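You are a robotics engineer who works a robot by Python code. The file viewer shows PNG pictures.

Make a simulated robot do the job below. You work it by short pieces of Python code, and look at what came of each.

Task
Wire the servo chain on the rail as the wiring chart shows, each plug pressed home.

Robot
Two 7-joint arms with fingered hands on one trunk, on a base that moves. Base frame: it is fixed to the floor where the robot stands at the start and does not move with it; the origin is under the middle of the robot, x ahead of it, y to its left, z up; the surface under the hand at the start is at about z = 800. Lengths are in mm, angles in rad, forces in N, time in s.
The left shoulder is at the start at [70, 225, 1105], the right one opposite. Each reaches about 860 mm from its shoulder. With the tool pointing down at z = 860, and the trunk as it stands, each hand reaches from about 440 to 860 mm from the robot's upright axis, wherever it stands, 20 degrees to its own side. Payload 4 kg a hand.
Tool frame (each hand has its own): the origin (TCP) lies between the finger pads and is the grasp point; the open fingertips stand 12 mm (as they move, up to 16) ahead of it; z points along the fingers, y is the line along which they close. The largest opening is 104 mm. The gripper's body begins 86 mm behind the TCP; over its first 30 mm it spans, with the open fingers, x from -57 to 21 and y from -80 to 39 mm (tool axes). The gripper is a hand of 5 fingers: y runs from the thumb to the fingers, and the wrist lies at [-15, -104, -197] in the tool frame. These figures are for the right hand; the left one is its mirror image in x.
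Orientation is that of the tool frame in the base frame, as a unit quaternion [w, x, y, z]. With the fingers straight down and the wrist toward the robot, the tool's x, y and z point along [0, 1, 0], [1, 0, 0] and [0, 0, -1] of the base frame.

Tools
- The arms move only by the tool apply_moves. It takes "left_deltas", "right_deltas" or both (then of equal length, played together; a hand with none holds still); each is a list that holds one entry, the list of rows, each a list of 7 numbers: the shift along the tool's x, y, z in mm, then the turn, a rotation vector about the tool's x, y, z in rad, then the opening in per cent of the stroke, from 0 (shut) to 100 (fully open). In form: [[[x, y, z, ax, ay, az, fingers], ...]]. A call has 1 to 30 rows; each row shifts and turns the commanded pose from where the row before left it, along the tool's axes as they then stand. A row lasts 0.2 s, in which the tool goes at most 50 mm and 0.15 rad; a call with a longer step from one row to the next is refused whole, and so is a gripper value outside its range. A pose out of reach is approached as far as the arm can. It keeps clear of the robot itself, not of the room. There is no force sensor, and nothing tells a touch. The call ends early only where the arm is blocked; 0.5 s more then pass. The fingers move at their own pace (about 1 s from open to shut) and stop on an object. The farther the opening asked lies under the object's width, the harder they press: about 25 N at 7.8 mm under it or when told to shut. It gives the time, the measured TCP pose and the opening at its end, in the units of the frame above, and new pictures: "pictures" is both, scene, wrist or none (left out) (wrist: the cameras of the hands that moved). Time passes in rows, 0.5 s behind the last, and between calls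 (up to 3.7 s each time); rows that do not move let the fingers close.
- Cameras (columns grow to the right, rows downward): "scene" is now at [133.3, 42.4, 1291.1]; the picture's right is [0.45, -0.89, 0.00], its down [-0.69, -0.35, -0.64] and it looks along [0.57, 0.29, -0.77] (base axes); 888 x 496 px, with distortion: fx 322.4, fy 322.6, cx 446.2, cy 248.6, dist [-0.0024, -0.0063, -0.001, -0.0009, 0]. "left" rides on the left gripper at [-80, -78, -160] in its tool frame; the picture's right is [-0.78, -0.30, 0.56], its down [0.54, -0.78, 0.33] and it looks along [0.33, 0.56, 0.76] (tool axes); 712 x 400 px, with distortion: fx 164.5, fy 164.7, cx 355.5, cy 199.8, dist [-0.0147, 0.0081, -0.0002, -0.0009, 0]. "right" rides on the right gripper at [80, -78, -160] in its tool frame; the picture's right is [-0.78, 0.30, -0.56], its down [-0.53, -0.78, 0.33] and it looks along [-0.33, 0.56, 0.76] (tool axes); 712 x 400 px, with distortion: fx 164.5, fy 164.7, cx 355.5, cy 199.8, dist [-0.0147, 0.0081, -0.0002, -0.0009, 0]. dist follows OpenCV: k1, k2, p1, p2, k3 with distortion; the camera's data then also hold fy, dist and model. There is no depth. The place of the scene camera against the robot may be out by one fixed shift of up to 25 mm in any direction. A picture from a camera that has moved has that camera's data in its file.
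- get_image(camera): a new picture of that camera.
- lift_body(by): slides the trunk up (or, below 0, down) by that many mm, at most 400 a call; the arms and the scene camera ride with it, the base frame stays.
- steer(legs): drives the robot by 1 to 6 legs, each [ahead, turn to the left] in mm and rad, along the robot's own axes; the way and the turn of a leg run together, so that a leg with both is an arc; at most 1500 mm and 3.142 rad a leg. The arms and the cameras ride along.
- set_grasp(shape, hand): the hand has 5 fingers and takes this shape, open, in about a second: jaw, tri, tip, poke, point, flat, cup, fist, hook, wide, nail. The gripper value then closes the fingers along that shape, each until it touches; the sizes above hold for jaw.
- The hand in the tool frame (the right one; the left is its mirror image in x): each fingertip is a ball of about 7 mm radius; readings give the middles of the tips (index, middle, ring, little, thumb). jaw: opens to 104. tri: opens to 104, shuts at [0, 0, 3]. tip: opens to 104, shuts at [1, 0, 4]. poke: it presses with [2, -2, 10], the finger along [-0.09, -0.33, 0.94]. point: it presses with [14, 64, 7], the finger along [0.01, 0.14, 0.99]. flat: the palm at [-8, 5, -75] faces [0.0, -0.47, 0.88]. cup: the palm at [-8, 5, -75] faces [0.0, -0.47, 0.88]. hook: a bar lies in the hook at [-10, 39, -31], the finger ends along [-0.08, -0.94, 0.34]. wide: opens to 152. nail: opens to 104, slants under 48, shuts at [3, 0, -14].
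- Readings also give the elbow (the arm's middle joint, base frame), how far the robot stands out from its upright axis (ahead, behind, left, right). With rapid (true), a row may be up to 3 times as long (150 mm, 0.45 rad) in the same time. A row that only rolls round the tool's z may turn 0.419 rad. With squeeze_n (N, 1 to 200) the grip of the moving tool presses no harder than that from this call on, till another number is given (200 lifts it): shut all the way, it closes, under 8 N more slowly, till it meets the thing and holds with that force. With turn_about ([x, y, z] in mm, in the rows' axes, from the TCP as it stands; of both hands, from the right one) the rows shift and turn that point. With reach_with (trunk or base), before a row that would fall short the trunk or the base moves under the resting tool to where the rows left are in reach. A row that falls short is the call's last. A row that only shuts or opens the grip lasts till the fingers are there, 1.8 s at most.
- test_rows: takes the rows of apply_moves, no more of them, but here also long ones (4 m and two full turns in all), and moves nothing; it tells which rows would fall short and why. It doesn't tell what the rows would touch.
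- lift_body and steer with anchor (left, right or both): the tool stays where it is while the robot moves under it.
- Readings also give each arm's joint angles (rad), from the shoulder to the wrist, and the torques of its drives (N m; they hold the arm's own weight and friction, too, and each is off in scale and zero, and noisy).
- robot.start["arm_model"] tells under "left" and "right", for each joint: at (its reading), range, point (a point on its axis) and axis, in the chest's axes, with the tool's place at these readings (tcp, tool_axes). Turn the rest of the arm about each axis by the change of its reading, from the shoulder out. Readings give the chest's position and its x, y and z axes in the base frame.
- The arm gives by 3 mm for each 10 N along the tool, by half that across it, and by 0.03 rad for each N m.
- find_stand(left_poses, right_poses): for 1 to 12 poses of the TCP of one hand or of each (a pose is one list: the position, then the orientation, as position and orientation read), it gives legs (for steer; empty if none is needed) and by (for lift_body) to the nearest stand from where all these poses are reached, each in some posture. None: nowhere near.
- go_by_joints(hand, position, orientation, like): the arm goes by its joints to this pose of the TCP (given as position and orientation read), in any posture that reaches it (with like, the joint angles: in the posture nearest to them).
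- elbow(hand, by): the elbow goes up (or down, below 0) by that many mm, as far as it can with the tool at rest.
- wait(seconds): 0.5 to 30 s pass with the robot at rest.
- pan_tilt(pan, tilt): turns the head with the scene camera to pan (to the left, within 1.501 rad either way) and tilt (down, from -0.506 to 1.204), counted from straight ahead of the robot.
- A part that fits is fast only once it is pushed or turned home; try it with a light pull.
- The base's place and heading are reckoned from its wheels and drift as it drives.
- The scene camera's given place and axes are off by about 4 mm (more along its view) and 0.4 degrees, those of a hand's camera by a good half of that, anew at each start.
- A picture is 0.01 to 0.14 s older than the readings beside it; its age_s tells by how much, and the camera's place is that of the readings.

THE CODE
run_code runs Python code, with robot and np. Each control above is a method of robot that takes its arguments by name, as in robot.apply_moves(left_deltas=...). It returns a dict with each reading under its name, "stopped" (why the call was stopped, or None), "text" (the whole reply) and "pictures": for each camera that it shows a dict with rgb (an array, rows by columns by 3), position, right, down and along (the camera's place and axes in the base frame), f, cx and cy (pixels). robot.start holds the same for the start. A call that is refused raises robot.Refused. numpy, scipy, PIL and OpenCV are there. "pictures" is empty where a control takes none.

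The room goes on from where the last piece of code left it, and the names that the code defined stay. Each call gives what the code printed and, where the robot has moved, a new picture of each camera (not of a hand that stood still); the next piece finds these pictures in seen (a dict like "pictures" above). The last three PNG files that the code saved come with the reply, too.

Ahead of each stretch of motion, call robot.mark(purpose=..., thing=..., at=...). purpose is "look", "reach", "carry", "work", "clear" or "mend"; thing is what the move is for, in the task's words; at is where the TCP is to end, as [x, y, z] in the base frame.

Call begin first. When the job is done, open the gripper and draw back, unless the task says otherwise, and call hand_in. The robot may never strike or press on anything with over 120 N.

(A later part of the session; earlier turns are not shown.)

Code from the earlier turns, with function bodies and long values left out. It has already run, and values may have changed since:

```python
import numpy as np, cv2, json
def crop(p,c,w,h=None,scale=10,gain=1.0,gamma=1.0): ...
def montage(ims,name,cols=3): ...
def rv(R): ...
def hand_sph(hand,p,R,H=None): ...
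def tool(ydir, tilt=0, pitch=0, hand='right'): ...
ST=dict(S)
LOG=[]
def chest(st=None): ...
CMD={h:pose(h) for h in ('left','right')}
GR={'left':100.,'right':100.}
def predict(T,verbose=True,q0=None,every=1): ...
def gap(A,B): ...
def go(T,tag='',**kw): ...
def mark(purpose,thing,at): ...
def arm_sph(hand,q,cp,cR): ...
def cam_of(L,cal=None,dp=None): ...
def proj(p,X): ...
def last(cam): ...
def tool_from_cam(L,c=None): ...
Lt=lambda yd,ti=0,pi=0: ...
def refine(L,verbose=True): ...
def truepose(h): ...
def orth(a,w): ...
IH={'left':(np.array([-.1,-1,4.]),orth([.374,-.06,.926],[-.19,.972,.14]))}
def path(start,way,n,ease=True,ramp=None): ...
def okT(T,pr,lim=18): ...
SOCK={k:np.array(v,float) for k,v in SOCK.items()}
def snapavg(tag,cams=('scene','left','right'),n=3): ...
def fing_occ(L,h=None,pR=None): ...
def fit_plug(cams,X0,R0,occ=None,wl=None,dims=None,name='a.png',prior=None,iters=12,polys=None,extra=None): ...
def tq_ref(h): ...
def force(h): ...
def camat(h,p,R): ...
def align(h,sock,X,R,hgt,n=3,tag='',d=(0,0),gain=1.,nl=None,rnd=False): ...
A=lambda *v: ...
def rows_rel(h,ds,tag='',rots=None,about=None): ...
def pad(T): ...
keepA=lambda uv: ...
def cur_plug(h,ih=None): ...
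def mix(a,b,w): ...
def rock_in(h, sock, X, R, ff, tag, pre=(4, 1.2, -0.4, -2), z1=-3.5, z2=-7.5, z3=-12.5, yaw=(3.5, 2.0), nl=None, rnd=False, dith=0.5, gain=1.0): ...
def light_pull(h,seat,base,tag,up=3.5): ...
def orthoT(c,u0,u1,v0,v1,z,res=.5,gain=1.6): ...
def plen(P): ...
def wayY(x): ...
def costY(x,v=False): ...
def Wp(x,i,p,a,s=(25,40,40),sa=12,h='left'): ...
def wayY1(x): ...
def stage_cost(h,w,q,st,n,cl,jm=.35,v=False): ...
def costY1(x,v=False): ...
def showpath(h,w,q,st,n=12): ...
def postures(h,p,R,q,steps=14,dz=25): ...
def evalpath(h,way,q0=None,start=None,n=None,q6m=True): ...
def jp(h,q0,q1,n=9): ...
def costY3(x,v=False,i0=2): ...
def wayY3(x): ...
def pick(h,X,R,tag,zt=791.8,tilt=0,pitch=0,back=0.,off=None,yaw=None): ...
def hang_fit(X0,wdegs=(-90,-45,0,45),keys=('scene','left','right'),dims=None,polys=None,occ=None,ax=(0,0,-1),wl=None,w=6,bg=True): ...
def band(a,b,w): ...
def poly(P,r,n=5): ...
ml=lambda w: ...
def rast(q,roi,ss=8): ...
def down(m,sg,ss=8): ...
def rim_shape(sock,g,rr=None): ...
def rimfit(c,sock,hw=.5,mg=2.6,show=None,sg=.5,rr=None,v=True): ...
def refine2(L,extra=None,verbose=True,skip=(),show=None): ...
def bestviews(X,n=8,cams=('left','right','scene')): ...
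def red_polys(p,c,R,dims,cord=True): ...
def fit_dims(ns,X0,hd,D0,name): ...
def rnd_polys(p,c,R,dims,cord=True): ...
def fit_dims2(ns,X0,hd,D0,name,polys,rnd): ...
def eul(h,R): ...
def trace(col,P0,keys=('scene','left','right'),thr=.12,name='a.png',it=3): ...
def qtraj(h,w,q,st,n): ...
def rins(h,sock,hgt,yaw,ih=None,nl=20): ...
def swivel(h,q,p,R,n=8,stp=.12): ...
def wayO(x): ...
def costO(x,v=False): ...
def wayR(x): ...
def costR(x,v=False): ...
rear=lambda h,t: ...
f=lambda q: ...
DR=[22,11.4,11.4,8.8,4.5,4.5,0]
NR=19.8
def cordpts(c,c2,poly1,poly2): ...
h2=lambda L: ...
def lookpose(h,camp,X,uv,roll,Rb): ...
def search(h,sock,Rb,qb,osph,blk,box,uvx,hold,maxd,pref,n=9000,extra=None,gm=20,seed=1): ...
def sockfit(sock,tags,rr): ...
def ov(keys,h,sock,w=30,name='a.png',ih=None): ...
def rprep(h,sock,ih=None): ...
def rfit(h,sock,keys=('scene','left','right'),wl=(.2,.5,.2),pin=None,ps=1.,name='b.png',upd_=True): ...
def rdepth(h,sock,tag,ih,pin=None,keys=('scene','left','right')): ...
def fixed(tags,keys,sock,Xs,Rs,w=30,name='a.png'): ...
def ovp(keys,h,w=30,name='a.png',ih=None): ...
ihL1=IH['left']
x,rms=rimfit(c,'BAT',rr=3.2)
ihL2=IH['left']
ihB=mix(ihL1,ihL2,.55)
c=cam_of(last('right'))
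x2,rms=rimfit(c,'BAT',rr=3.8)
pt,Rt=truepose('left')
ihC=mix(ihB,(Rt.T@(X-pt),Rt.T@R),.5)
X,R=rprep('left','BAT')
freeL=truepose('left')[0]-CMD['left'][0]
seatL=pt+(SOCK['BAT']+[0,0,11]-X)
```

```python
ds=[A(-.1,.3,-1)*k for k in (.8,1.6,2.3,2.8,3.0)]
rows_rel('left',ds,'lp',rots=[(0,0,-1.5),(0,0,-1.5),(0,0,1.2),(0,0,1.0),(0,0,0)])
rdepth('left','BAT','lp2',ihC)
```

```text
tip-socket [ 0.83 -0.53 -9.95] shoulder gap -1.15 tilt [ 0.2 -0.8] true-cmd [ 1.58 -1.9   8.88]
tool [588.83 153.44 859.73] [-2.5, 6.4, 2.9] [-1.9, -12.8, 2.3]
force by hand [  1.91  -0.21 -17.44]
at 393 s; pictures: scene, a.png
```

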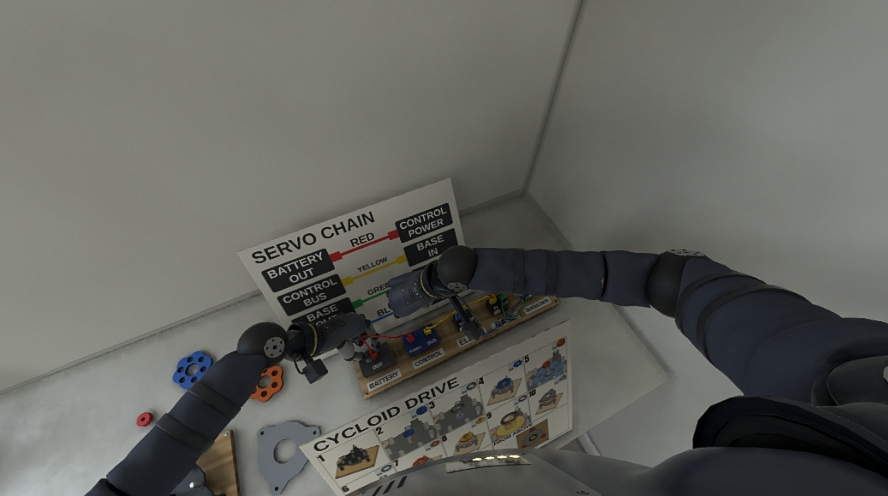

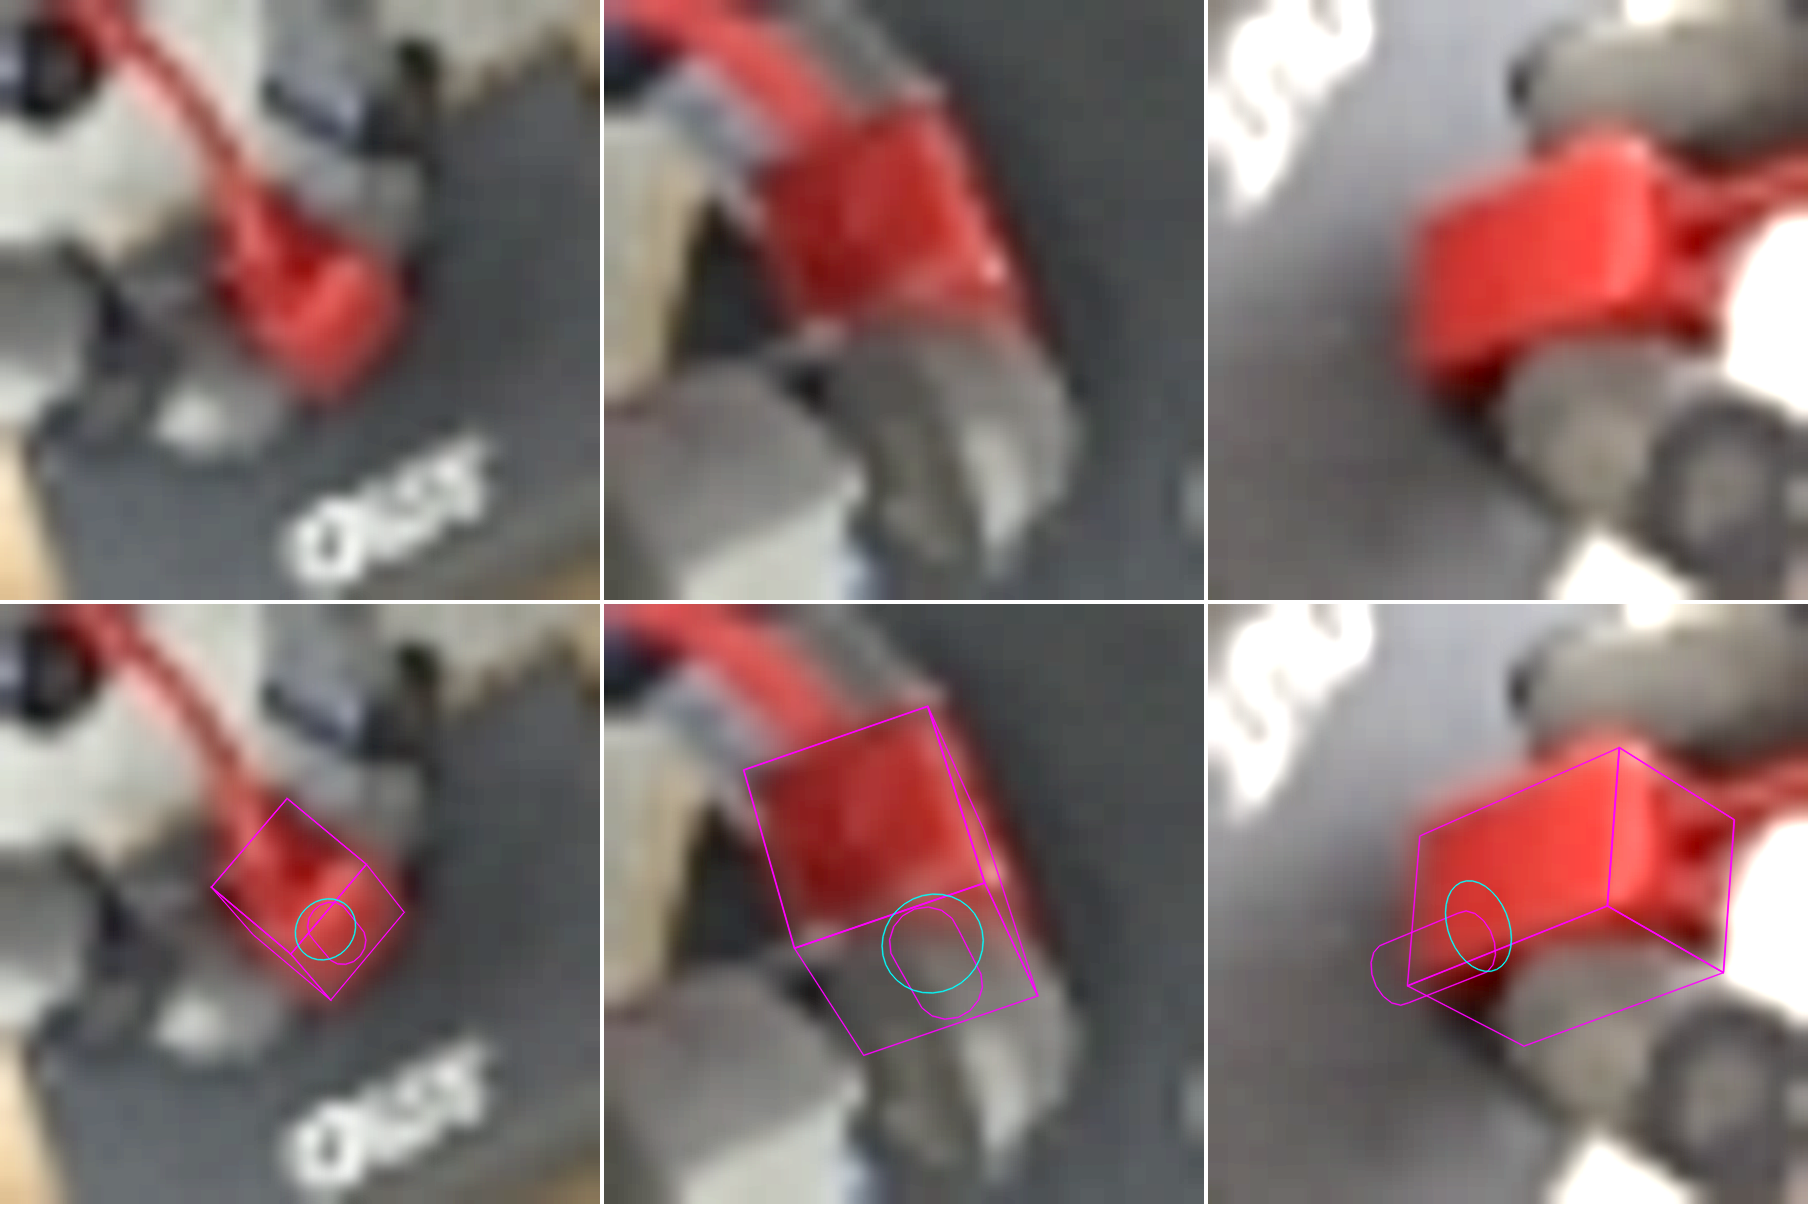

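```python
def body_polys(c,X,R,dims,*a,**k):
    return red_polys(c,X,R,[dims[0],dims[1],dims[2],2.3,.5,.5,0],*a,**k)
def seatfit(sock,tag,R0,keys=('scene','left','right'),h=None,name='b.png',wl=(.3,.4,.4),fix=False):
    Ls=[[l for l in LOG if l['cam']==k and l['tag']==tag][-1] for k in keys];cs=[dict(cam_of(L)) for L in Ls];X0=SOCK[sock]+[0,0,11]
    for c in cs:
        r=c['rgb'].astype(float);ye=((r[...,1]-r[...,2])>22)&((r[...,0]-r[...,2])>40)&(r[...,1]>.62*r[...,0]);c['keep']=cv2.dilate(ye.astype(np.uint8),np.ones((3,3),np.uint8))==0
    oc=None if h is None else [fing_occ(last(h),h,truepose(h))]*len(cs)
    w=A(.05,.05,5) if fix else A(3,3,5)
    Xp,Rp=fit_plug(cs,X0,R0,occ=oc,wl=list(wl)[:len(cs)],dims=DR,polys=body_polys,name=name,prior=lambda X,R:np.r_[(X-X0)/w,rv(R@R0.T)/(A(.003,.003,.5) if fix else A(.05,.05,.5))])
    print(sock,tag,'offset',Xp-X0,'yaw %.0f'%np.degrees(np.arctan2(Rp[1,1],Rp[0,1])));return Xp,Rp
Xl,Rl=cur_plug('left',ihC);Rl0=orth([0,0,-1],Rl[:,1])
_=seatfit('BAT','lp2',Rl0,h='left');_=seatfit('BAT','lp2',Rl0,h='left',fix=True)
Rp0=orth([0,0,-1],[np.cos(np.radians(115)),np.sin(np.radians(115)),0])
_=seatfit('POWER','lp2',Rp0,name='c.png');_=seatfit('POWER','lp2',Rp0,fix=True,name='c.png');_=seatfit('POWER','rclear2',Rp0,name=None);_=seatfit('POWER','rclear2',Rp0,fix=True,name=None)
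```

```text
plug [583.45, 153.38, 856.2] axis [-0.002, -0.006, -1.0] width [0.503, -0.865, 0.004] sd [0.09, 0.11, 0.16] [1.1, 0.5, 0.7] rms 4.58
BAT lp2 offset [-0.24 -0.24  0.6 ] yaw -60
plug [583.65, 153.59, 855.83] axis [0.0, 0.0, -1.0] width [0.485, -0.874, 0.0] sd [0.05, 0.05, 0.13] [1.0, 0.2, 0.2] rms 4.54
BAT lp2 offset [-0.03 -0.02  0.23] yaw -61
plug [584.21, 69.15, 846.64] axis [0.003, -0.0, -1.0] width [-0.403, 0.915, -0.002] sd [0.07, 0.07, 0.14] [0.8, 0.5, 0.4] rms 5.11
POWER lp2 offset [0.33 0.45 1.12] yaw 114
plug [583.96, 68.79, 846.62] axis [0.001, 0.0, -1.0] width [-0.391, 0.921, -0.0] sd [0.05, 0.05, 0.13] [0.7, 0.2, 0.2] rms 5.23
POWER lp2 offset [0.09 0.1  1.11] yaw 113
plug [584.39, 69.63, 846.4] axis [0.004, -0.048, -0.999] width [-0.483, 0.874, -0.044] sd [0.06, 0.07, 0.11] [0.7, 0.4, 0.5] rms 5.09
POWER rclear2 offset [0.51 0.94 0.88] yaw 119
plug [584.01, 68.81, 846.83] axis [-0.003, -0.002, -1.0] width [-0.294, 0.956, -0.001] sd [0.05, 0.05, 0.11] [0.8, 0.2, 0.2] rms 5.25
POWER rclear2 offset [0.14 0.11 1.32] yaw 107
at 393 s; pictures: b.png, c.png
```

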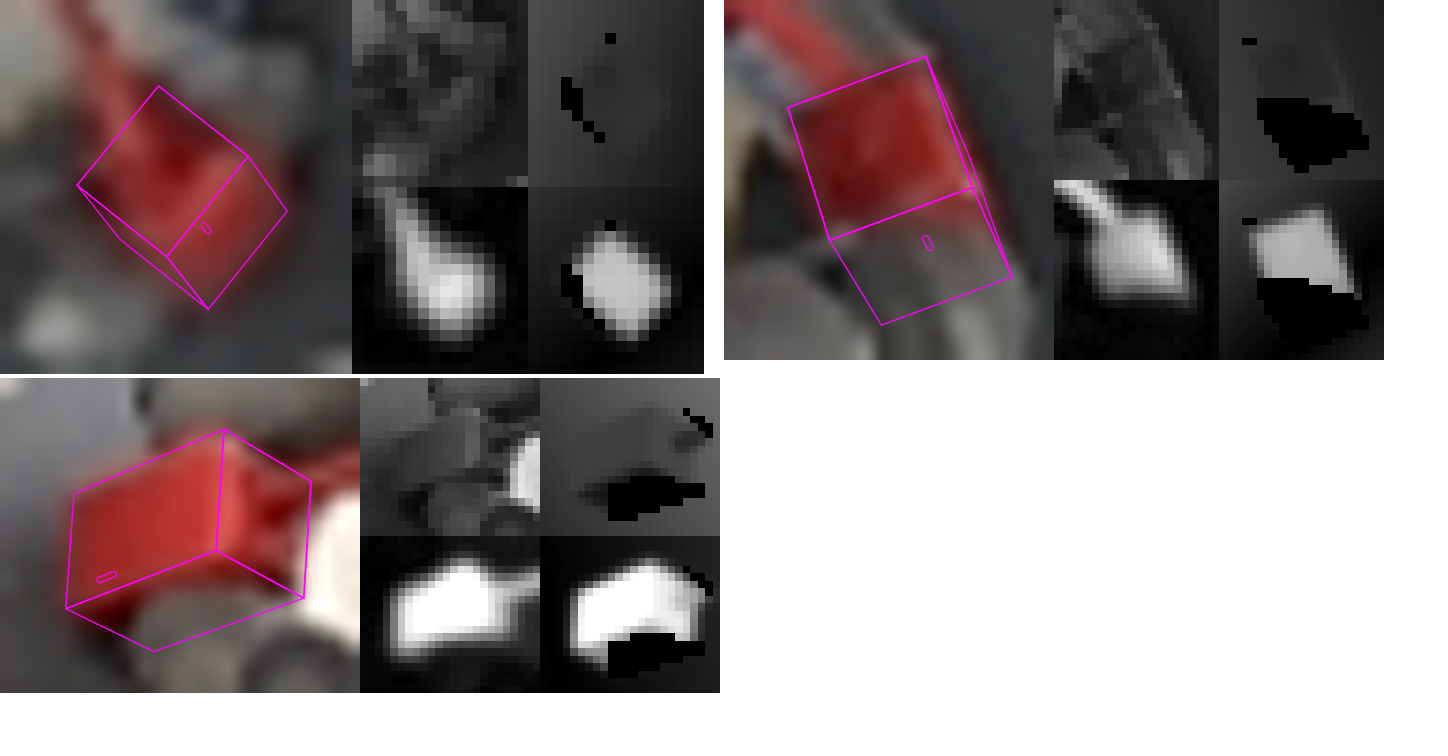

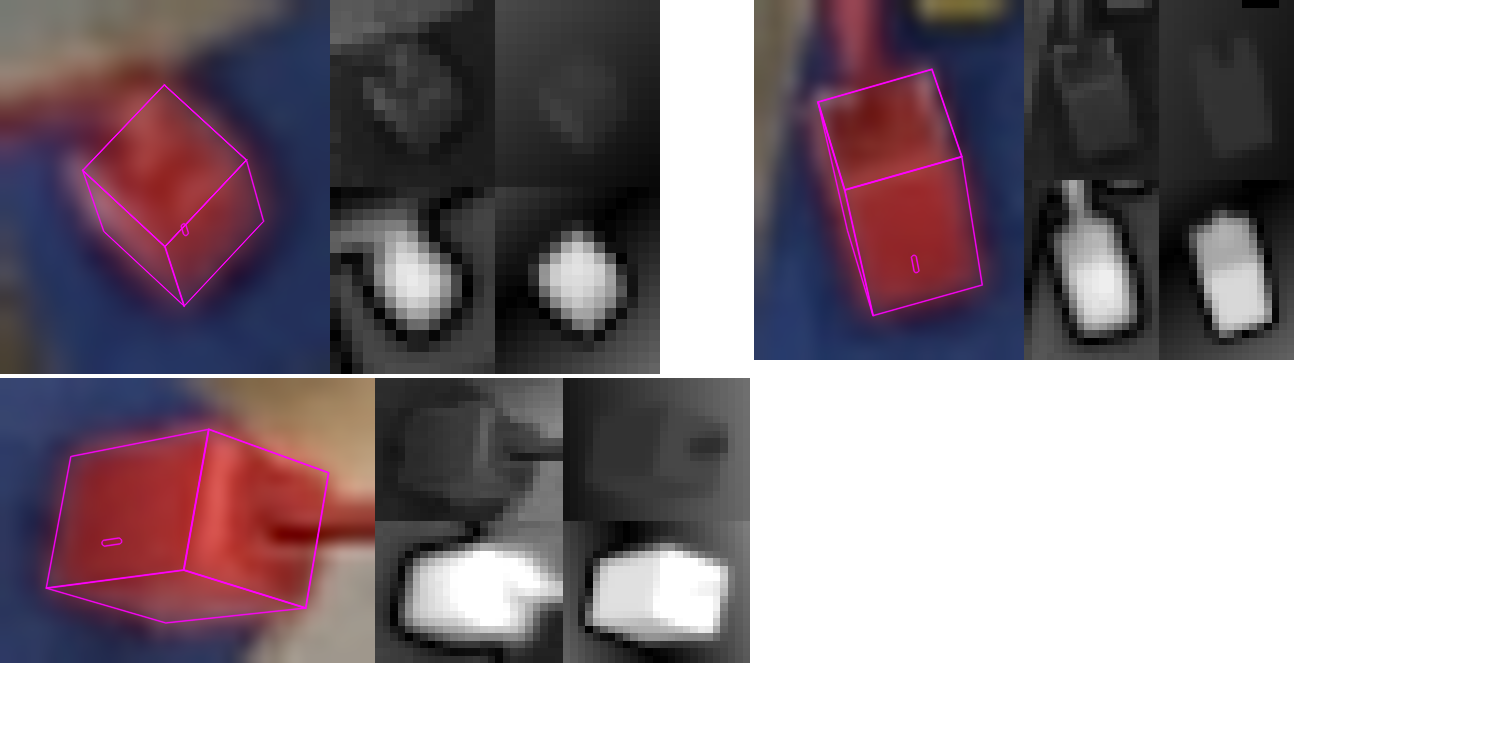

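```python
def seatfit(sock,tag,R0,keys=('scene','left','right'),h=None,name='b.png',wl=(.3,.4,.4),fix=False):
    gl=lambda k:[l for l in LOG if l['cam']==k and l['tag']==tag][-1]
    cs=[dict(cam_of(gl(k))) for k in keys];X0=SOCK[sock]+[0,0,11]
    for c in cs:
        r=c['rgb'].astype(float);ye=((r[...,1]-r[...,2])>22)&((r[...,0]-r[...,2])>40)&(r[...,1]>.62*r[...,0]);c['keep']=cv2.dilate(ye.astype(np.uint8),np.ones((3,3),np.uint8))==0
    oc=None if h is None else [fing_occ(gl(h),h,tool_from_cam(gl(h)))]*len(cs)
    w=A(.03,.03,5) if fix else A(3,3,5)
    import io,contextlib
    with contextlib.redirect_stdout(io.StringIO()):
        Xp,Rp=fit_plug(cs,X0,R0,occ=oc,wl=list(wl)[:len(cs)],dims=DR,polys=body_polys,name=name,prior=lambda X,R:np.r_[(X-X0)/w,rv(R@R0.T)/(A(.003,.003,.5) if fix else A(.05,.05,.5))])
    print(sock,tag,keys,'offset',Xp-X0,'yaw %.0f'%np.degrees(np.arctan2(Rp[1,1],Rp[0,1])));return Xp,Rp
for t in ('inPW','rp2','rpl2'):
    for fx in (False,True): _=seatfit('POWER',t,orth([0,0,-1],[np.cos(np.radians(105)),np.sin(np.radians(105)),0]),h='right',name=None,fix=fx)
for t in ('rclear2','hovB2','alB2','inB2','lp2'):
    for k in ('left','right','scene'): _=seatfit('POWER',t,Rp0,keys=(k,),name=None,fix=True,wl=(.4,))
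for t in ('inB2','lp2'):
    for k in ('right',): _=seatfit('BAT',t,Rl0,keys=(k,),h='left',name=None,fix=True,wl=(.4,))
```

```text
POWER inPW ('scene', 'left', 'right') offset [-0.57  0.17  0.33] yaw 105
POWER inPW ('scene', 'left', 'right') offset [-0.04  0.    0.6 ] yaw 106
POWER rp2 ('scene', 'left', 'right') offset [-0.49 -0.05  0.47] yaw 106
POWER rp2 ('scene', 'left', 'right') offset [-0.04 -0.    0.58] yaw 106
POWER rpl2 ('scene', 'left', 'right') offset [0.12 0.1  0.44] yaw 109
POWER rpl2 ('scene', 'left', 'right') offset [0.   0.   0.51] yaw 107
POWER rclear2 ('left',) offset [0.08 0.04 1.02] yaw 119
POWER rclear2 ('right',) offset [-0.01  0.01  1.71] yaw 112
POWER rclear2 ('scene',) offset [0.   0.01 0.26] yaw 112
POWER hovB2 ('left',) offset [0.05 0.01 0.43] yaw 116
POWER hovB2 ('right',) offset [-0.03  0.03  2.51] yaw 111
POWER hovB2 ('scene',) offset [0.   0.01 1.  ] yaw 107
POWER alB2 ('left',) offset [0.04 0.01 0.42] yaw 115
POWER alB2 ('right',) offset [-0.03  0.03  2.58] yaw 111
POWER alB2 ('scene',) offset [0.   0.01 0.36] yaw 110
POWER inB2 ('left',) offset [0.04 0.01 0.63] yaw 114
POWER inB2 ('right',) offset [-0.01  0.01  2.03] yaw 112
POWER inB2 ('scene',) offset [0.   0.01 1.31] yaw 107
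POWER lp2 ('left',) offset [0.04 0.01 0.76] yaw 114
POWER lp2 ('right',) offset [-0.01  0.01  1.74] yaw 113
POWER lp2 ('scene',) offset [0.   0.01 1.15] yaw 110
BAT inB2 ('right',) offset [0.   0.   0.11] yaw -57
BAT lp2 ('right',) offset [-0.01  0.01  0.21] yaw -58
at 393 s; pictures: none, as the robot has not moved
```

```python
light_pull('left',A(588.3,153.6,861.0),freeL,'lpl',up=3.2)
rdepth('left','BAT','lpl2',ihC)
for fx in (False,True): _=seatfit('BAT','lpl2',Rl0,h='left',name=None,fix=fx)
_=seatfit('BAT','lpl2',Rl0,keys=('right',),h='left',name=None,fix=True,wl=(.4,))
fixed(['lp2','lpl2'],('scene','left','right'),'BAT',SOCK['BAT']+[0,0,11],Rl0,name='b.png')
```

```text
tip-socket [ 0.05 -0.69 -7.61] shoulder gap 1.19 tilt [ 0.2 -0.4] true-cmd [0.33 0.15 1.69]
tool [588.08 153.08 862.07] [-2.4, 7.2, 3.8] [1.6, -13.1, 1.8]
force by hand [ 1.01 -0.19 -0.39]
BAT lpl2 ('scene', 'left', 'right') offset [ 0.15 -0.1   0.93] yaw -65
BAT lpl2 ('scene', 'left', 'right') offset [ 0.02 -0.    0.8 ] yaw -64
BAT lpl2 ('right',) offset [ 0.01 -0.    0.75] yaw -62
at 394 s; pictures: scene, a.png, b.png
```

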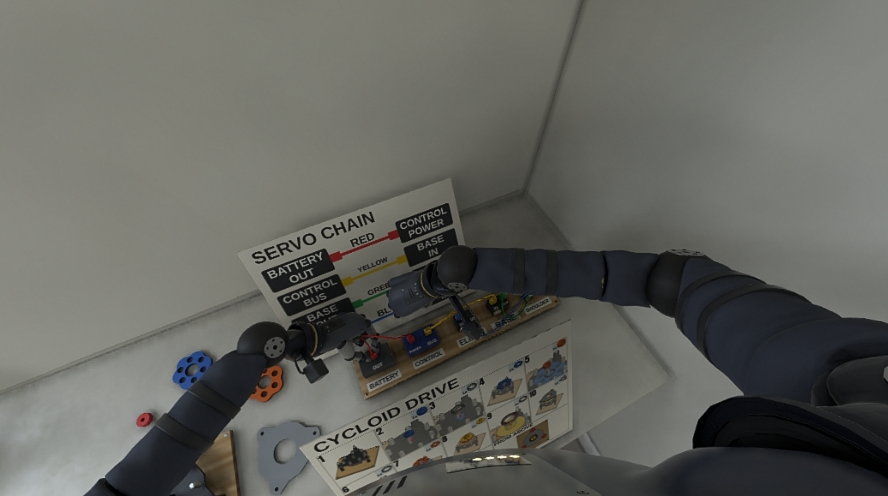

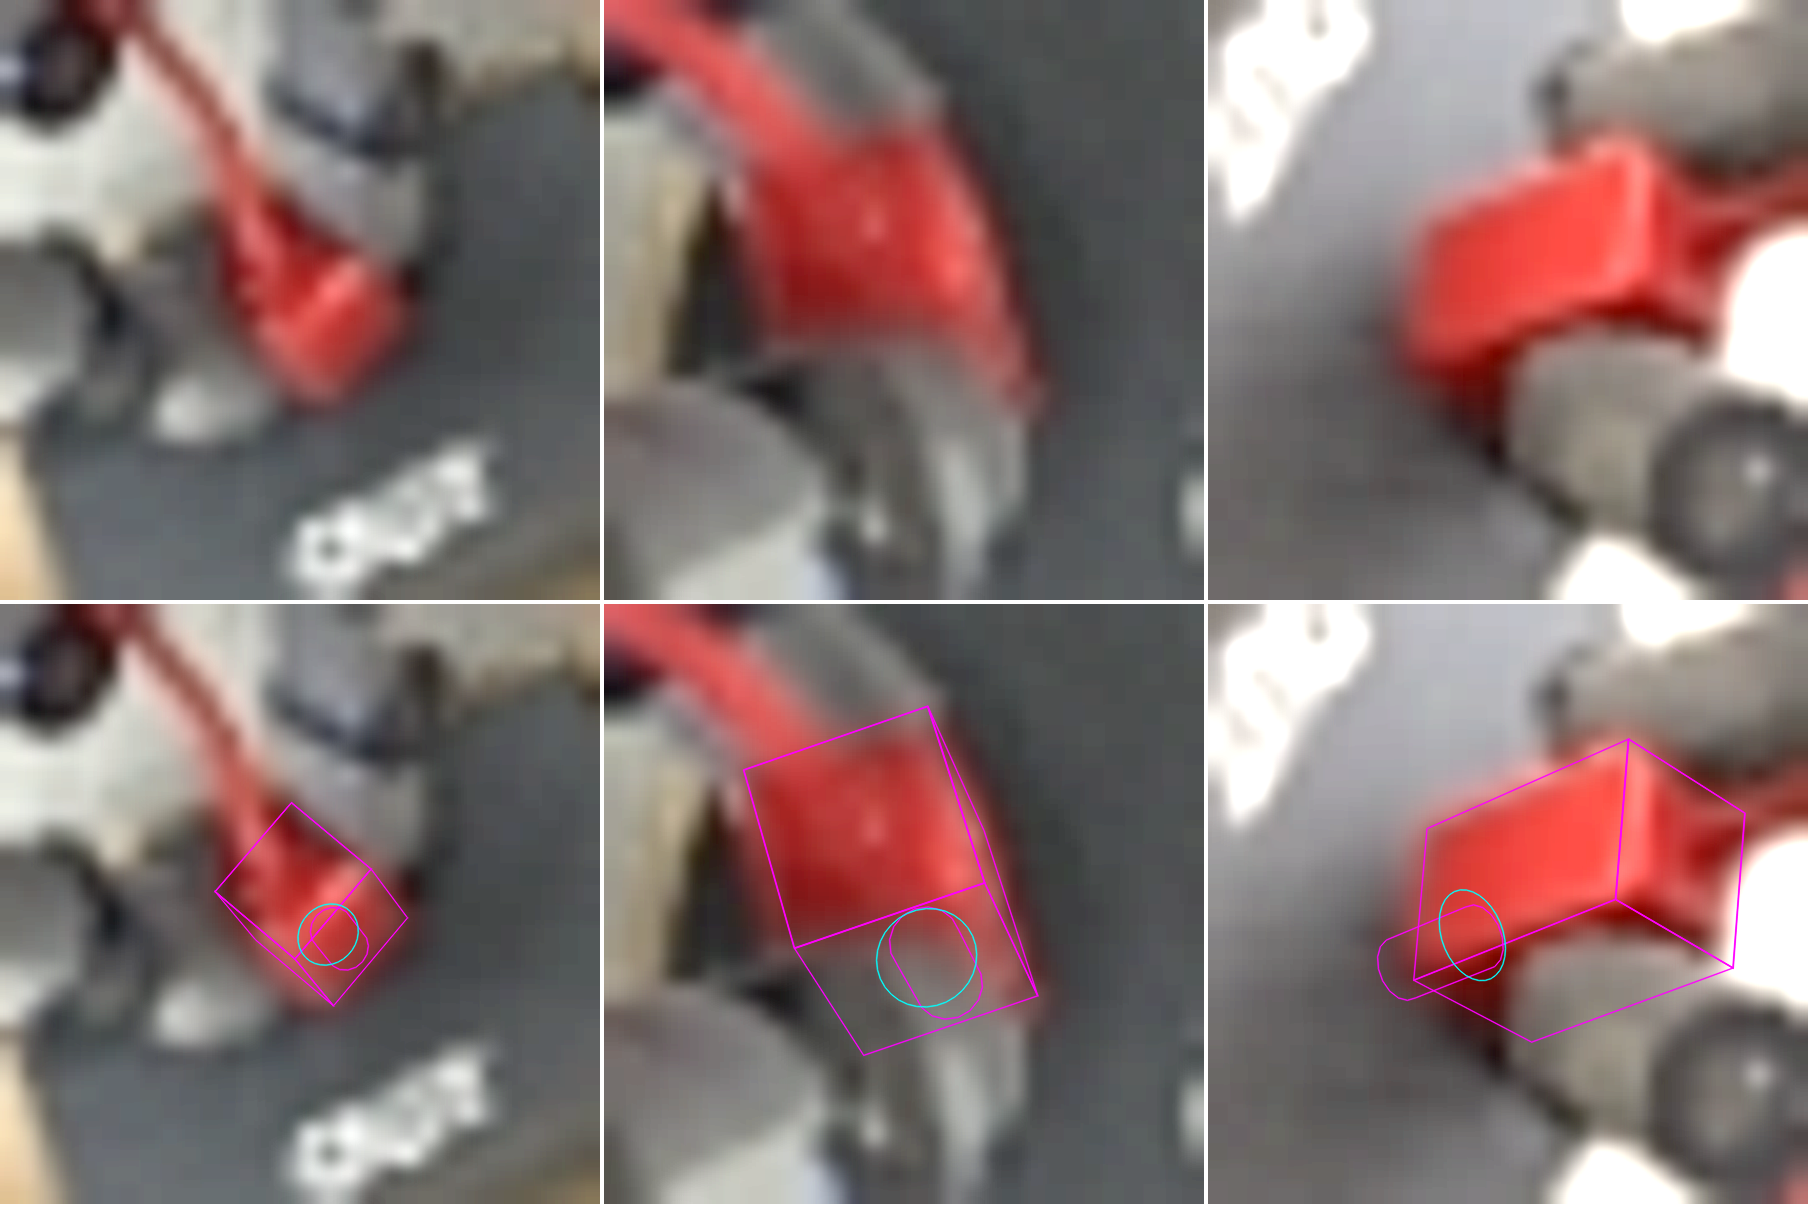

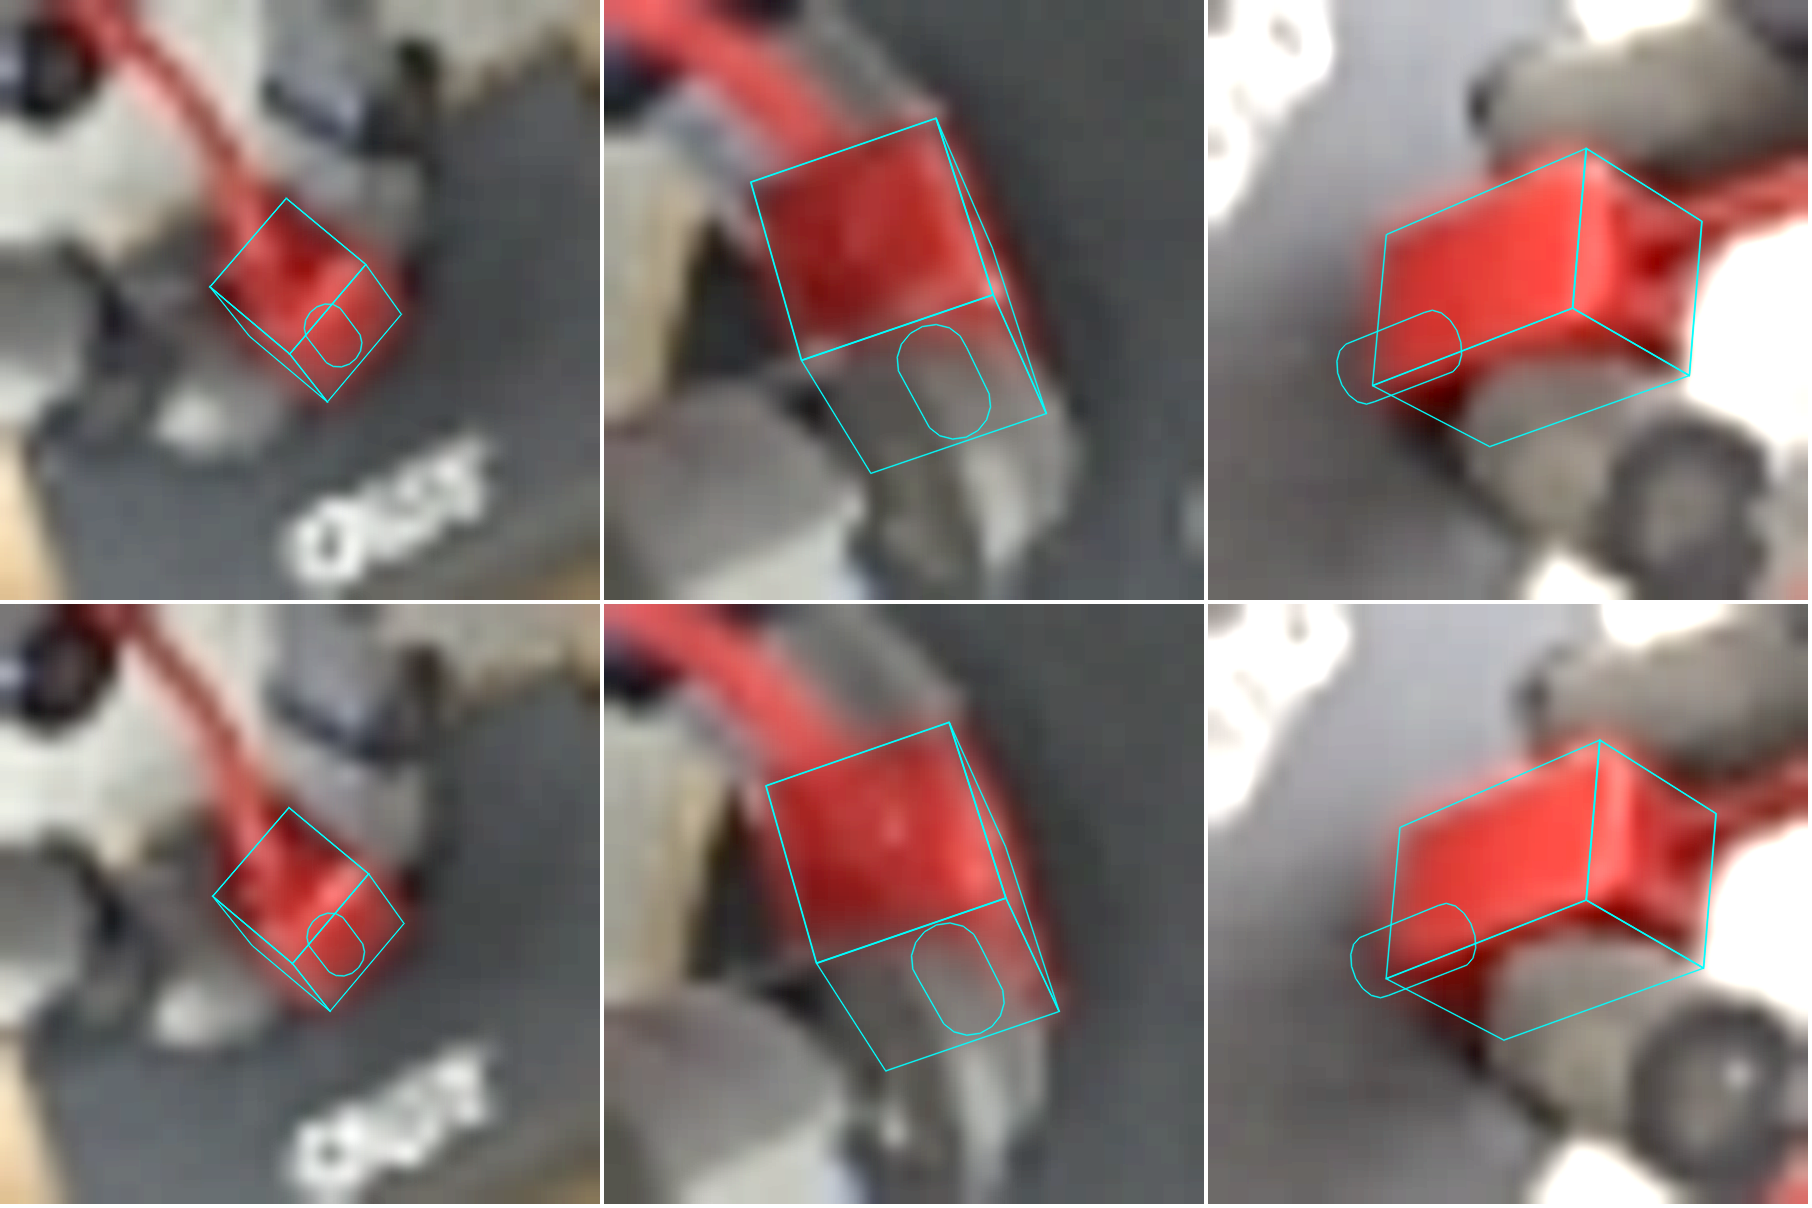

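```python
ims=[];oo={}
for k,w in (('scene',100),('left',120),('right',150)):
    c=cam_of(last(k));sc=600//w;im,o=crop(c,proj(c,A(590,120,895)),w,w,scale=sc,gain=2.2,gamma=.8);oo[k]=(o,sc);ims.append(im)
montage(ims,'a.png',3);print(oo)
```

```text
{'scene': ((334, 290), 6), 'left': ((295, 130), 5), 'right': ((279, 73), 4)}
at 394 s; pictures: a.png
```

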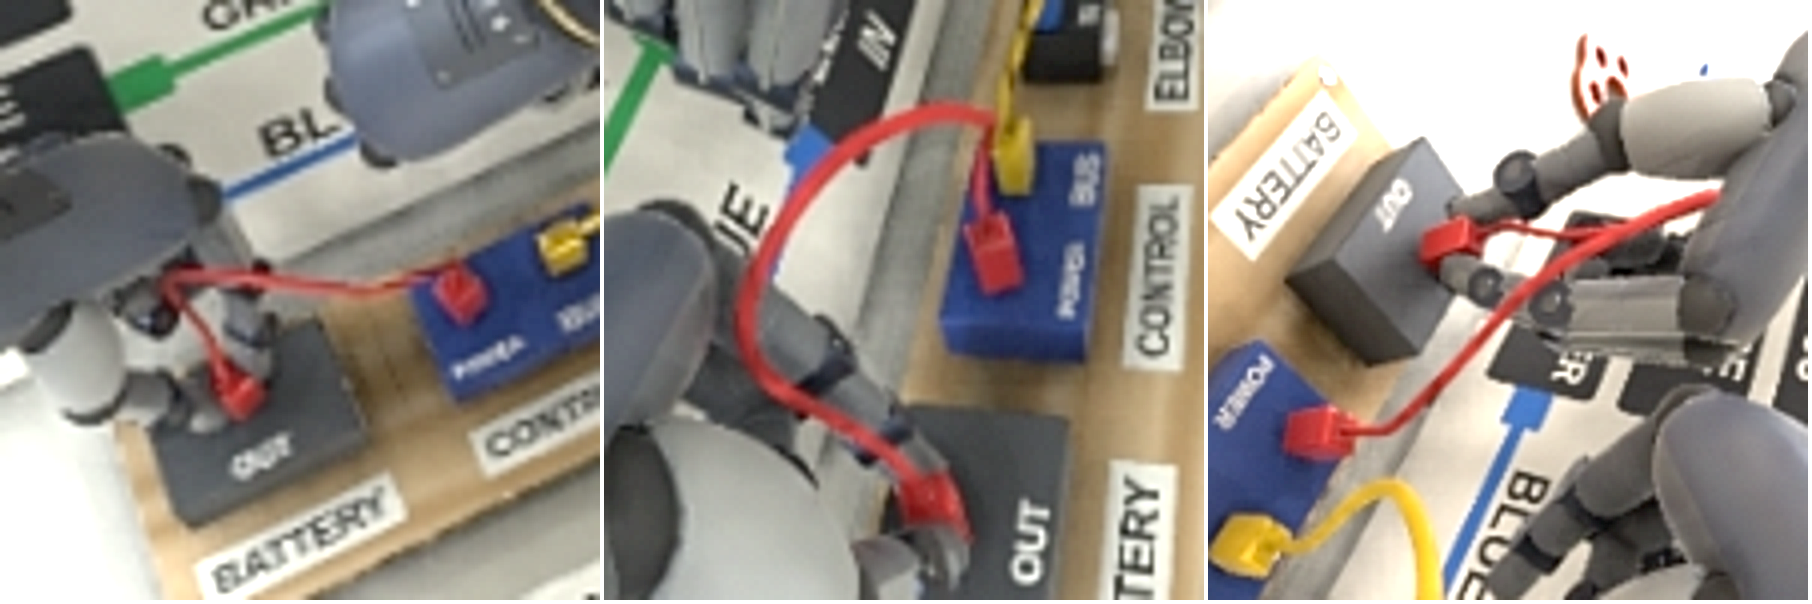

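```python
pz=CMD['left'][0].copy();tz=truepose('left')[0]
mark('work','press the red plug home in BATTERY OUT',A(588.3,153.6,860.5))
rows_rel('left',[A(0,.3,-1)*k for k in (2,4,6,7,7)],'lp3')
snapavg('lp4',n=3)
for k in ('scene','left','right'): refine(last(k),False)
print('tool',truepose('left')[0]);force('left')
for fx in (False,True): _=seatfit('BAT','lp4',Rl0,h='left',name=None,fix=fx)
_=seatfit('BAT','lp4',Rl0,keys=('right',),h='left',name=None,fix=True,wl=(.4,))
fixed(['lpl2','lp4'],('scene','left','right'),'BAT',SOCK['BAT']+[0,0,11],Rl0,name='b.png')
```

```text
tool [588.71 153.53 860.71]
force by hand [  2.36   1.81 -10.94]
BAT lp4 ('scene', 'left', 'right') offset [0.27 0.09 0.98] yaw -66
BAT lp4 ('scene', 'left', 'right') offset [0.03 0.   1.13] yaw -64
BAT lp4 ('right',) offset [ 0.01 -0.01  0.94] yaw -63
at 395 s; pictures: scene, b.png
```

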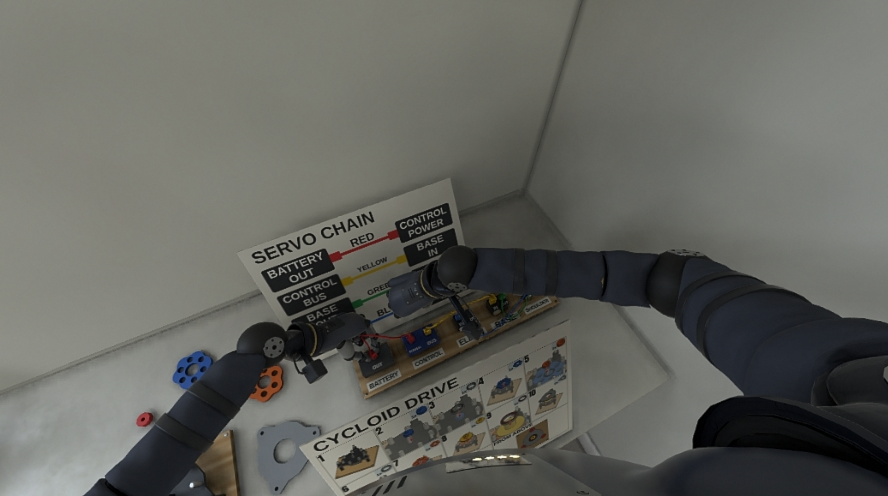

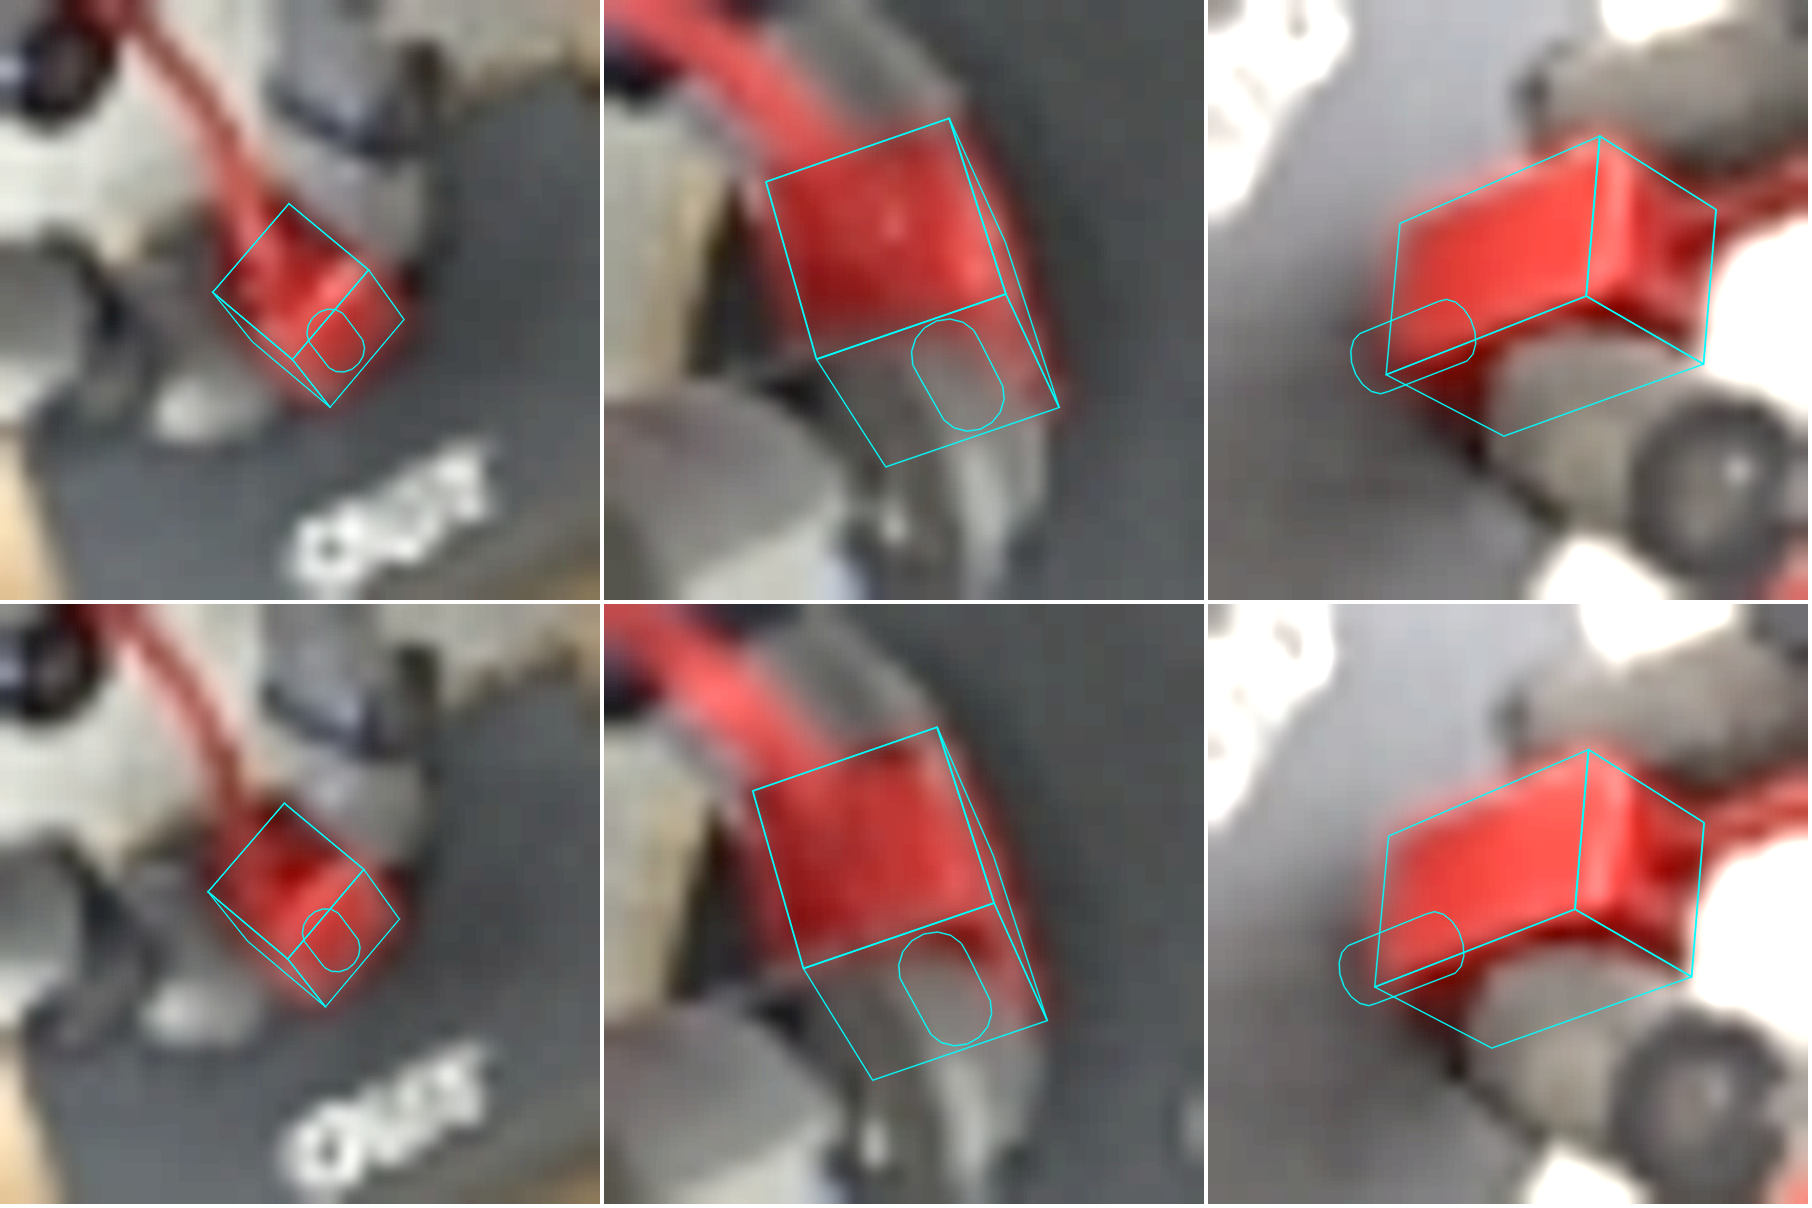

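```python
pl,Rl=CMD['left'];pu=A(588.3,153.6,861.0)-freeL
pe=A(632,192,900);Re=tool(-59,3,28) if False else Lt(-59,3,28)
print(eul('left',Re),pu-pl)
g0=GR['left']
rel=[(pl+(pu-pl)*.6,Rl,0),(pu,Rl,0),(pu,Rl,22)]
w1=(pu+A(7,4,18),Rl,22);w2=(A(612,170,891),mix((pl,Rl),(pe,Re),.35)[1],22);w3=(pe,Re,22)
T=pad({'left':rel+path(rel[-1],[w1,w2,w3],10)})
pr=predict(T,every=1)
rsp=np.r_[arm_sph('right',np.array(ST['right_joint angles']),*chest())[6:],hand_sph('right',*CMD['right'])]
print('gap',[int(gap(s,rsp)) for q,s in pr['left']]);print(okT(T,pr,18));c=camat('left',pe,Re);print(c['position'],proj(c,SOCK['BAT']),proj(c,SOCK['POWER']))
```

```text
[-59.   3.  28.] [ 0.  -2.1  5.8]
rows 13 {'left': (np.float64(12.3), np.float64(0.096))}
l 0 [588. 154. 857.] ok elb [ 414.  510. 1116.] arm 95 cyc hand 18 chart 0.01 0.66 -0.62 1.77 1.11 -0.85 -0.30
l 1 [588. 153. 859.] ok elb [ 415.  510. 1116.] arm 95 cyc hand 20 chart 0.01 0.66 -0.62 1.78 1.11 -0.86 -0.30
l 2 [588. 153. 859.] ok elb [ 415.  510. 1116.] arm 95 cyc hand 20 chart 0.01 0.66 -0.62 1.78 1.11 -0.86 -0.30
l 3 [591. 155. 868.] ok elb [ 417.  513. 1119.] arm 98 cyc hand 21 chart 0.01 0.67 -0.61 1.80 1.11 -0.87 -0.28
l 4 [596. 158. 879.] ok elb [ 419.  517. 1122.] arm 104 cyc hand 23 chart 0.01 0.69 -0.59 1.83 1.12 -0.88 -0.27
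l 5 [602. 162. 885.] ok elb [ 411.  526. 1127.] arm 106 cyc hand 23 chart -0.02 0.71 -0.57 1.86 1.12 -0.82 -0.31
l 6 [610. 168. 890.] ok elb [ 401.  536. 1133.] arm 107 cyc hand 24 chart -0.08 0.74 -0.54 1.88 1.13 -0.72 -0.37
l 7 [616. 174. 893.] ok elb [ 390.  545. 1138.] arm 108 cyc hand 24 chart -0.13 0.76 -0.51 1.90 1.16 -0.61 -0.45
l 8 [621. 179. 896.] ok elb [ 381.  553. 1144.] arm 107 cyc hand 26 chart -0.18 0.78 -0.50 1.90 1.21 -0.50 -0.55
l 9 [626. 184. 898.] ok elb [ 375.  561. 1151.] arm 107 cyc hand 27 chart -0.22 0.81 -0.50 1.90 1.31 -0.37 -0.71
l 10 [629. 188. 900.] ok elb [ 372.  566. 1157.] arm 108 cyc hand 29 chart -0.24 0.83 -0.51 1.89 1.46 -0.28 -0.89
l 11 [631. 191. 900.] ok elb [ 366.  566. 1156.] arm 109 cyc hand 30 chart -0.26 0.82 -0.50 1.88 1.63 -0.24 -1.09
l 12 [632. 192. 900.] ok elb [ 358.  563. 1152.] arm 108 cyc hand 30 chart -0.29 0.80 -0.46 1.87 1.70 -0.25 -1.20
gap [38, 36, 36, 33, 33, 37, 45, 53, 62, 70, 75, 79, 81]
min clearance 18 chart
['every row is in reach']
True
[ 492.18  280.91 1006.68] [421.51 228.86] [432.59 189.18]
at 395 s; pictures: scene
```

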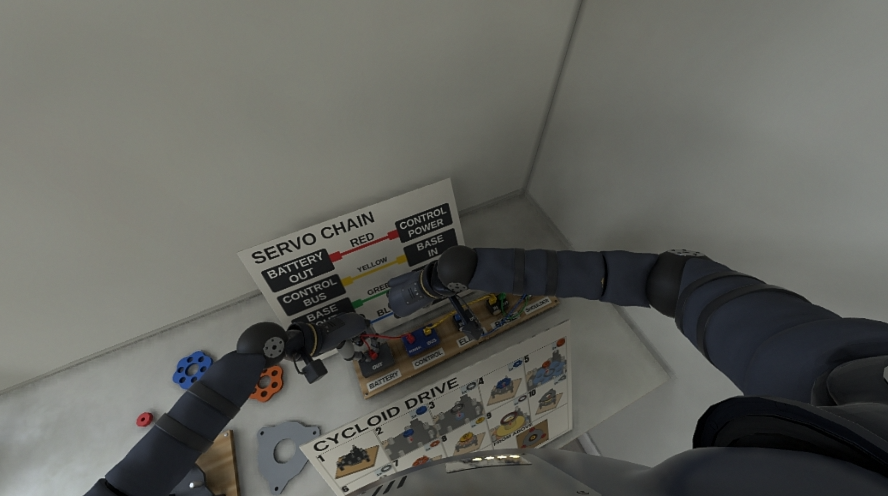

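```python
mark('clear','red plug in BATTERY OUT',pe);go(T,'lclear')
snapavg('lclear2',n=4)
for k in ('scene','left','right'): refine(last(k),False)
Rb0=orth([0,0,-1],[np.cos(np.radians(-63)),np.sin(np.radians(-63)),0])
res={}
for s,R0_ in (('BAT',Rb0),('POWER',Rp0)):
    for fx in (False,True): res[s]=seatfit(s,'lclear2',R0_,name=None,fix=fx)
    for k in ('left','right'): _=seatfit(s,'lclear2',R0_,keys=(k,),name=None,fix=True,wl=(.4,))
fixed(['lclear2'],('scene','left','right'),'BAT',SOCK['BAT']+[0,0,11],res['BAT'][1],name='a.png')
fixed(['lclear2'],('scene','left','right'),'POWER',SOCK['POWER']+[0,0,11],res['POWER'][1],name='b.png')
```

```text
left err [1.38 0.75 1.5 ] deg [ 0.08 -0.15  0.31]
t 399.1 chest [ 227.67  127.57 1383.1 ] head -14.3
left p [633.38 192.75 901.5 ] open 23.9 elbow [ 354.05  558.59 1149.3 ] q -0.31 0.78 -0.44 1.86 1.72 -0.27 -1.25 arm 110 cyc hand 30 chart
BAT lclear2 ('scene', 'left', 'right') offset [0.73 0.46 0.47] yaw -69
BAT lclear2 ('scene', 'left', 'right') offset [0.12 0.04 0.56] yaw -69
BAT lclear2 ('left',) offset [0.07 0.06 0.95] yaw -73
BAT lclear2 ('right',) offset [ 0.05 -0.02  0.49] yaw -62
POWER lclear2 ('scene', 'left', 'right') offset [0.59 0.87 1.2 ] yaw 118
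POWER lclear2 ('scene', 'left', 'right') offset [0.06 0.06 1.4 ] yaw 117
POWER lclear2 ('left',) offset [0.06 0.03 0.99] yaw 118
POWER lclear2 ('right',) offset [-0.01  0.01  2.14] yaw 114
at 399 s; pictures: scene, left, a.png, b.png
```

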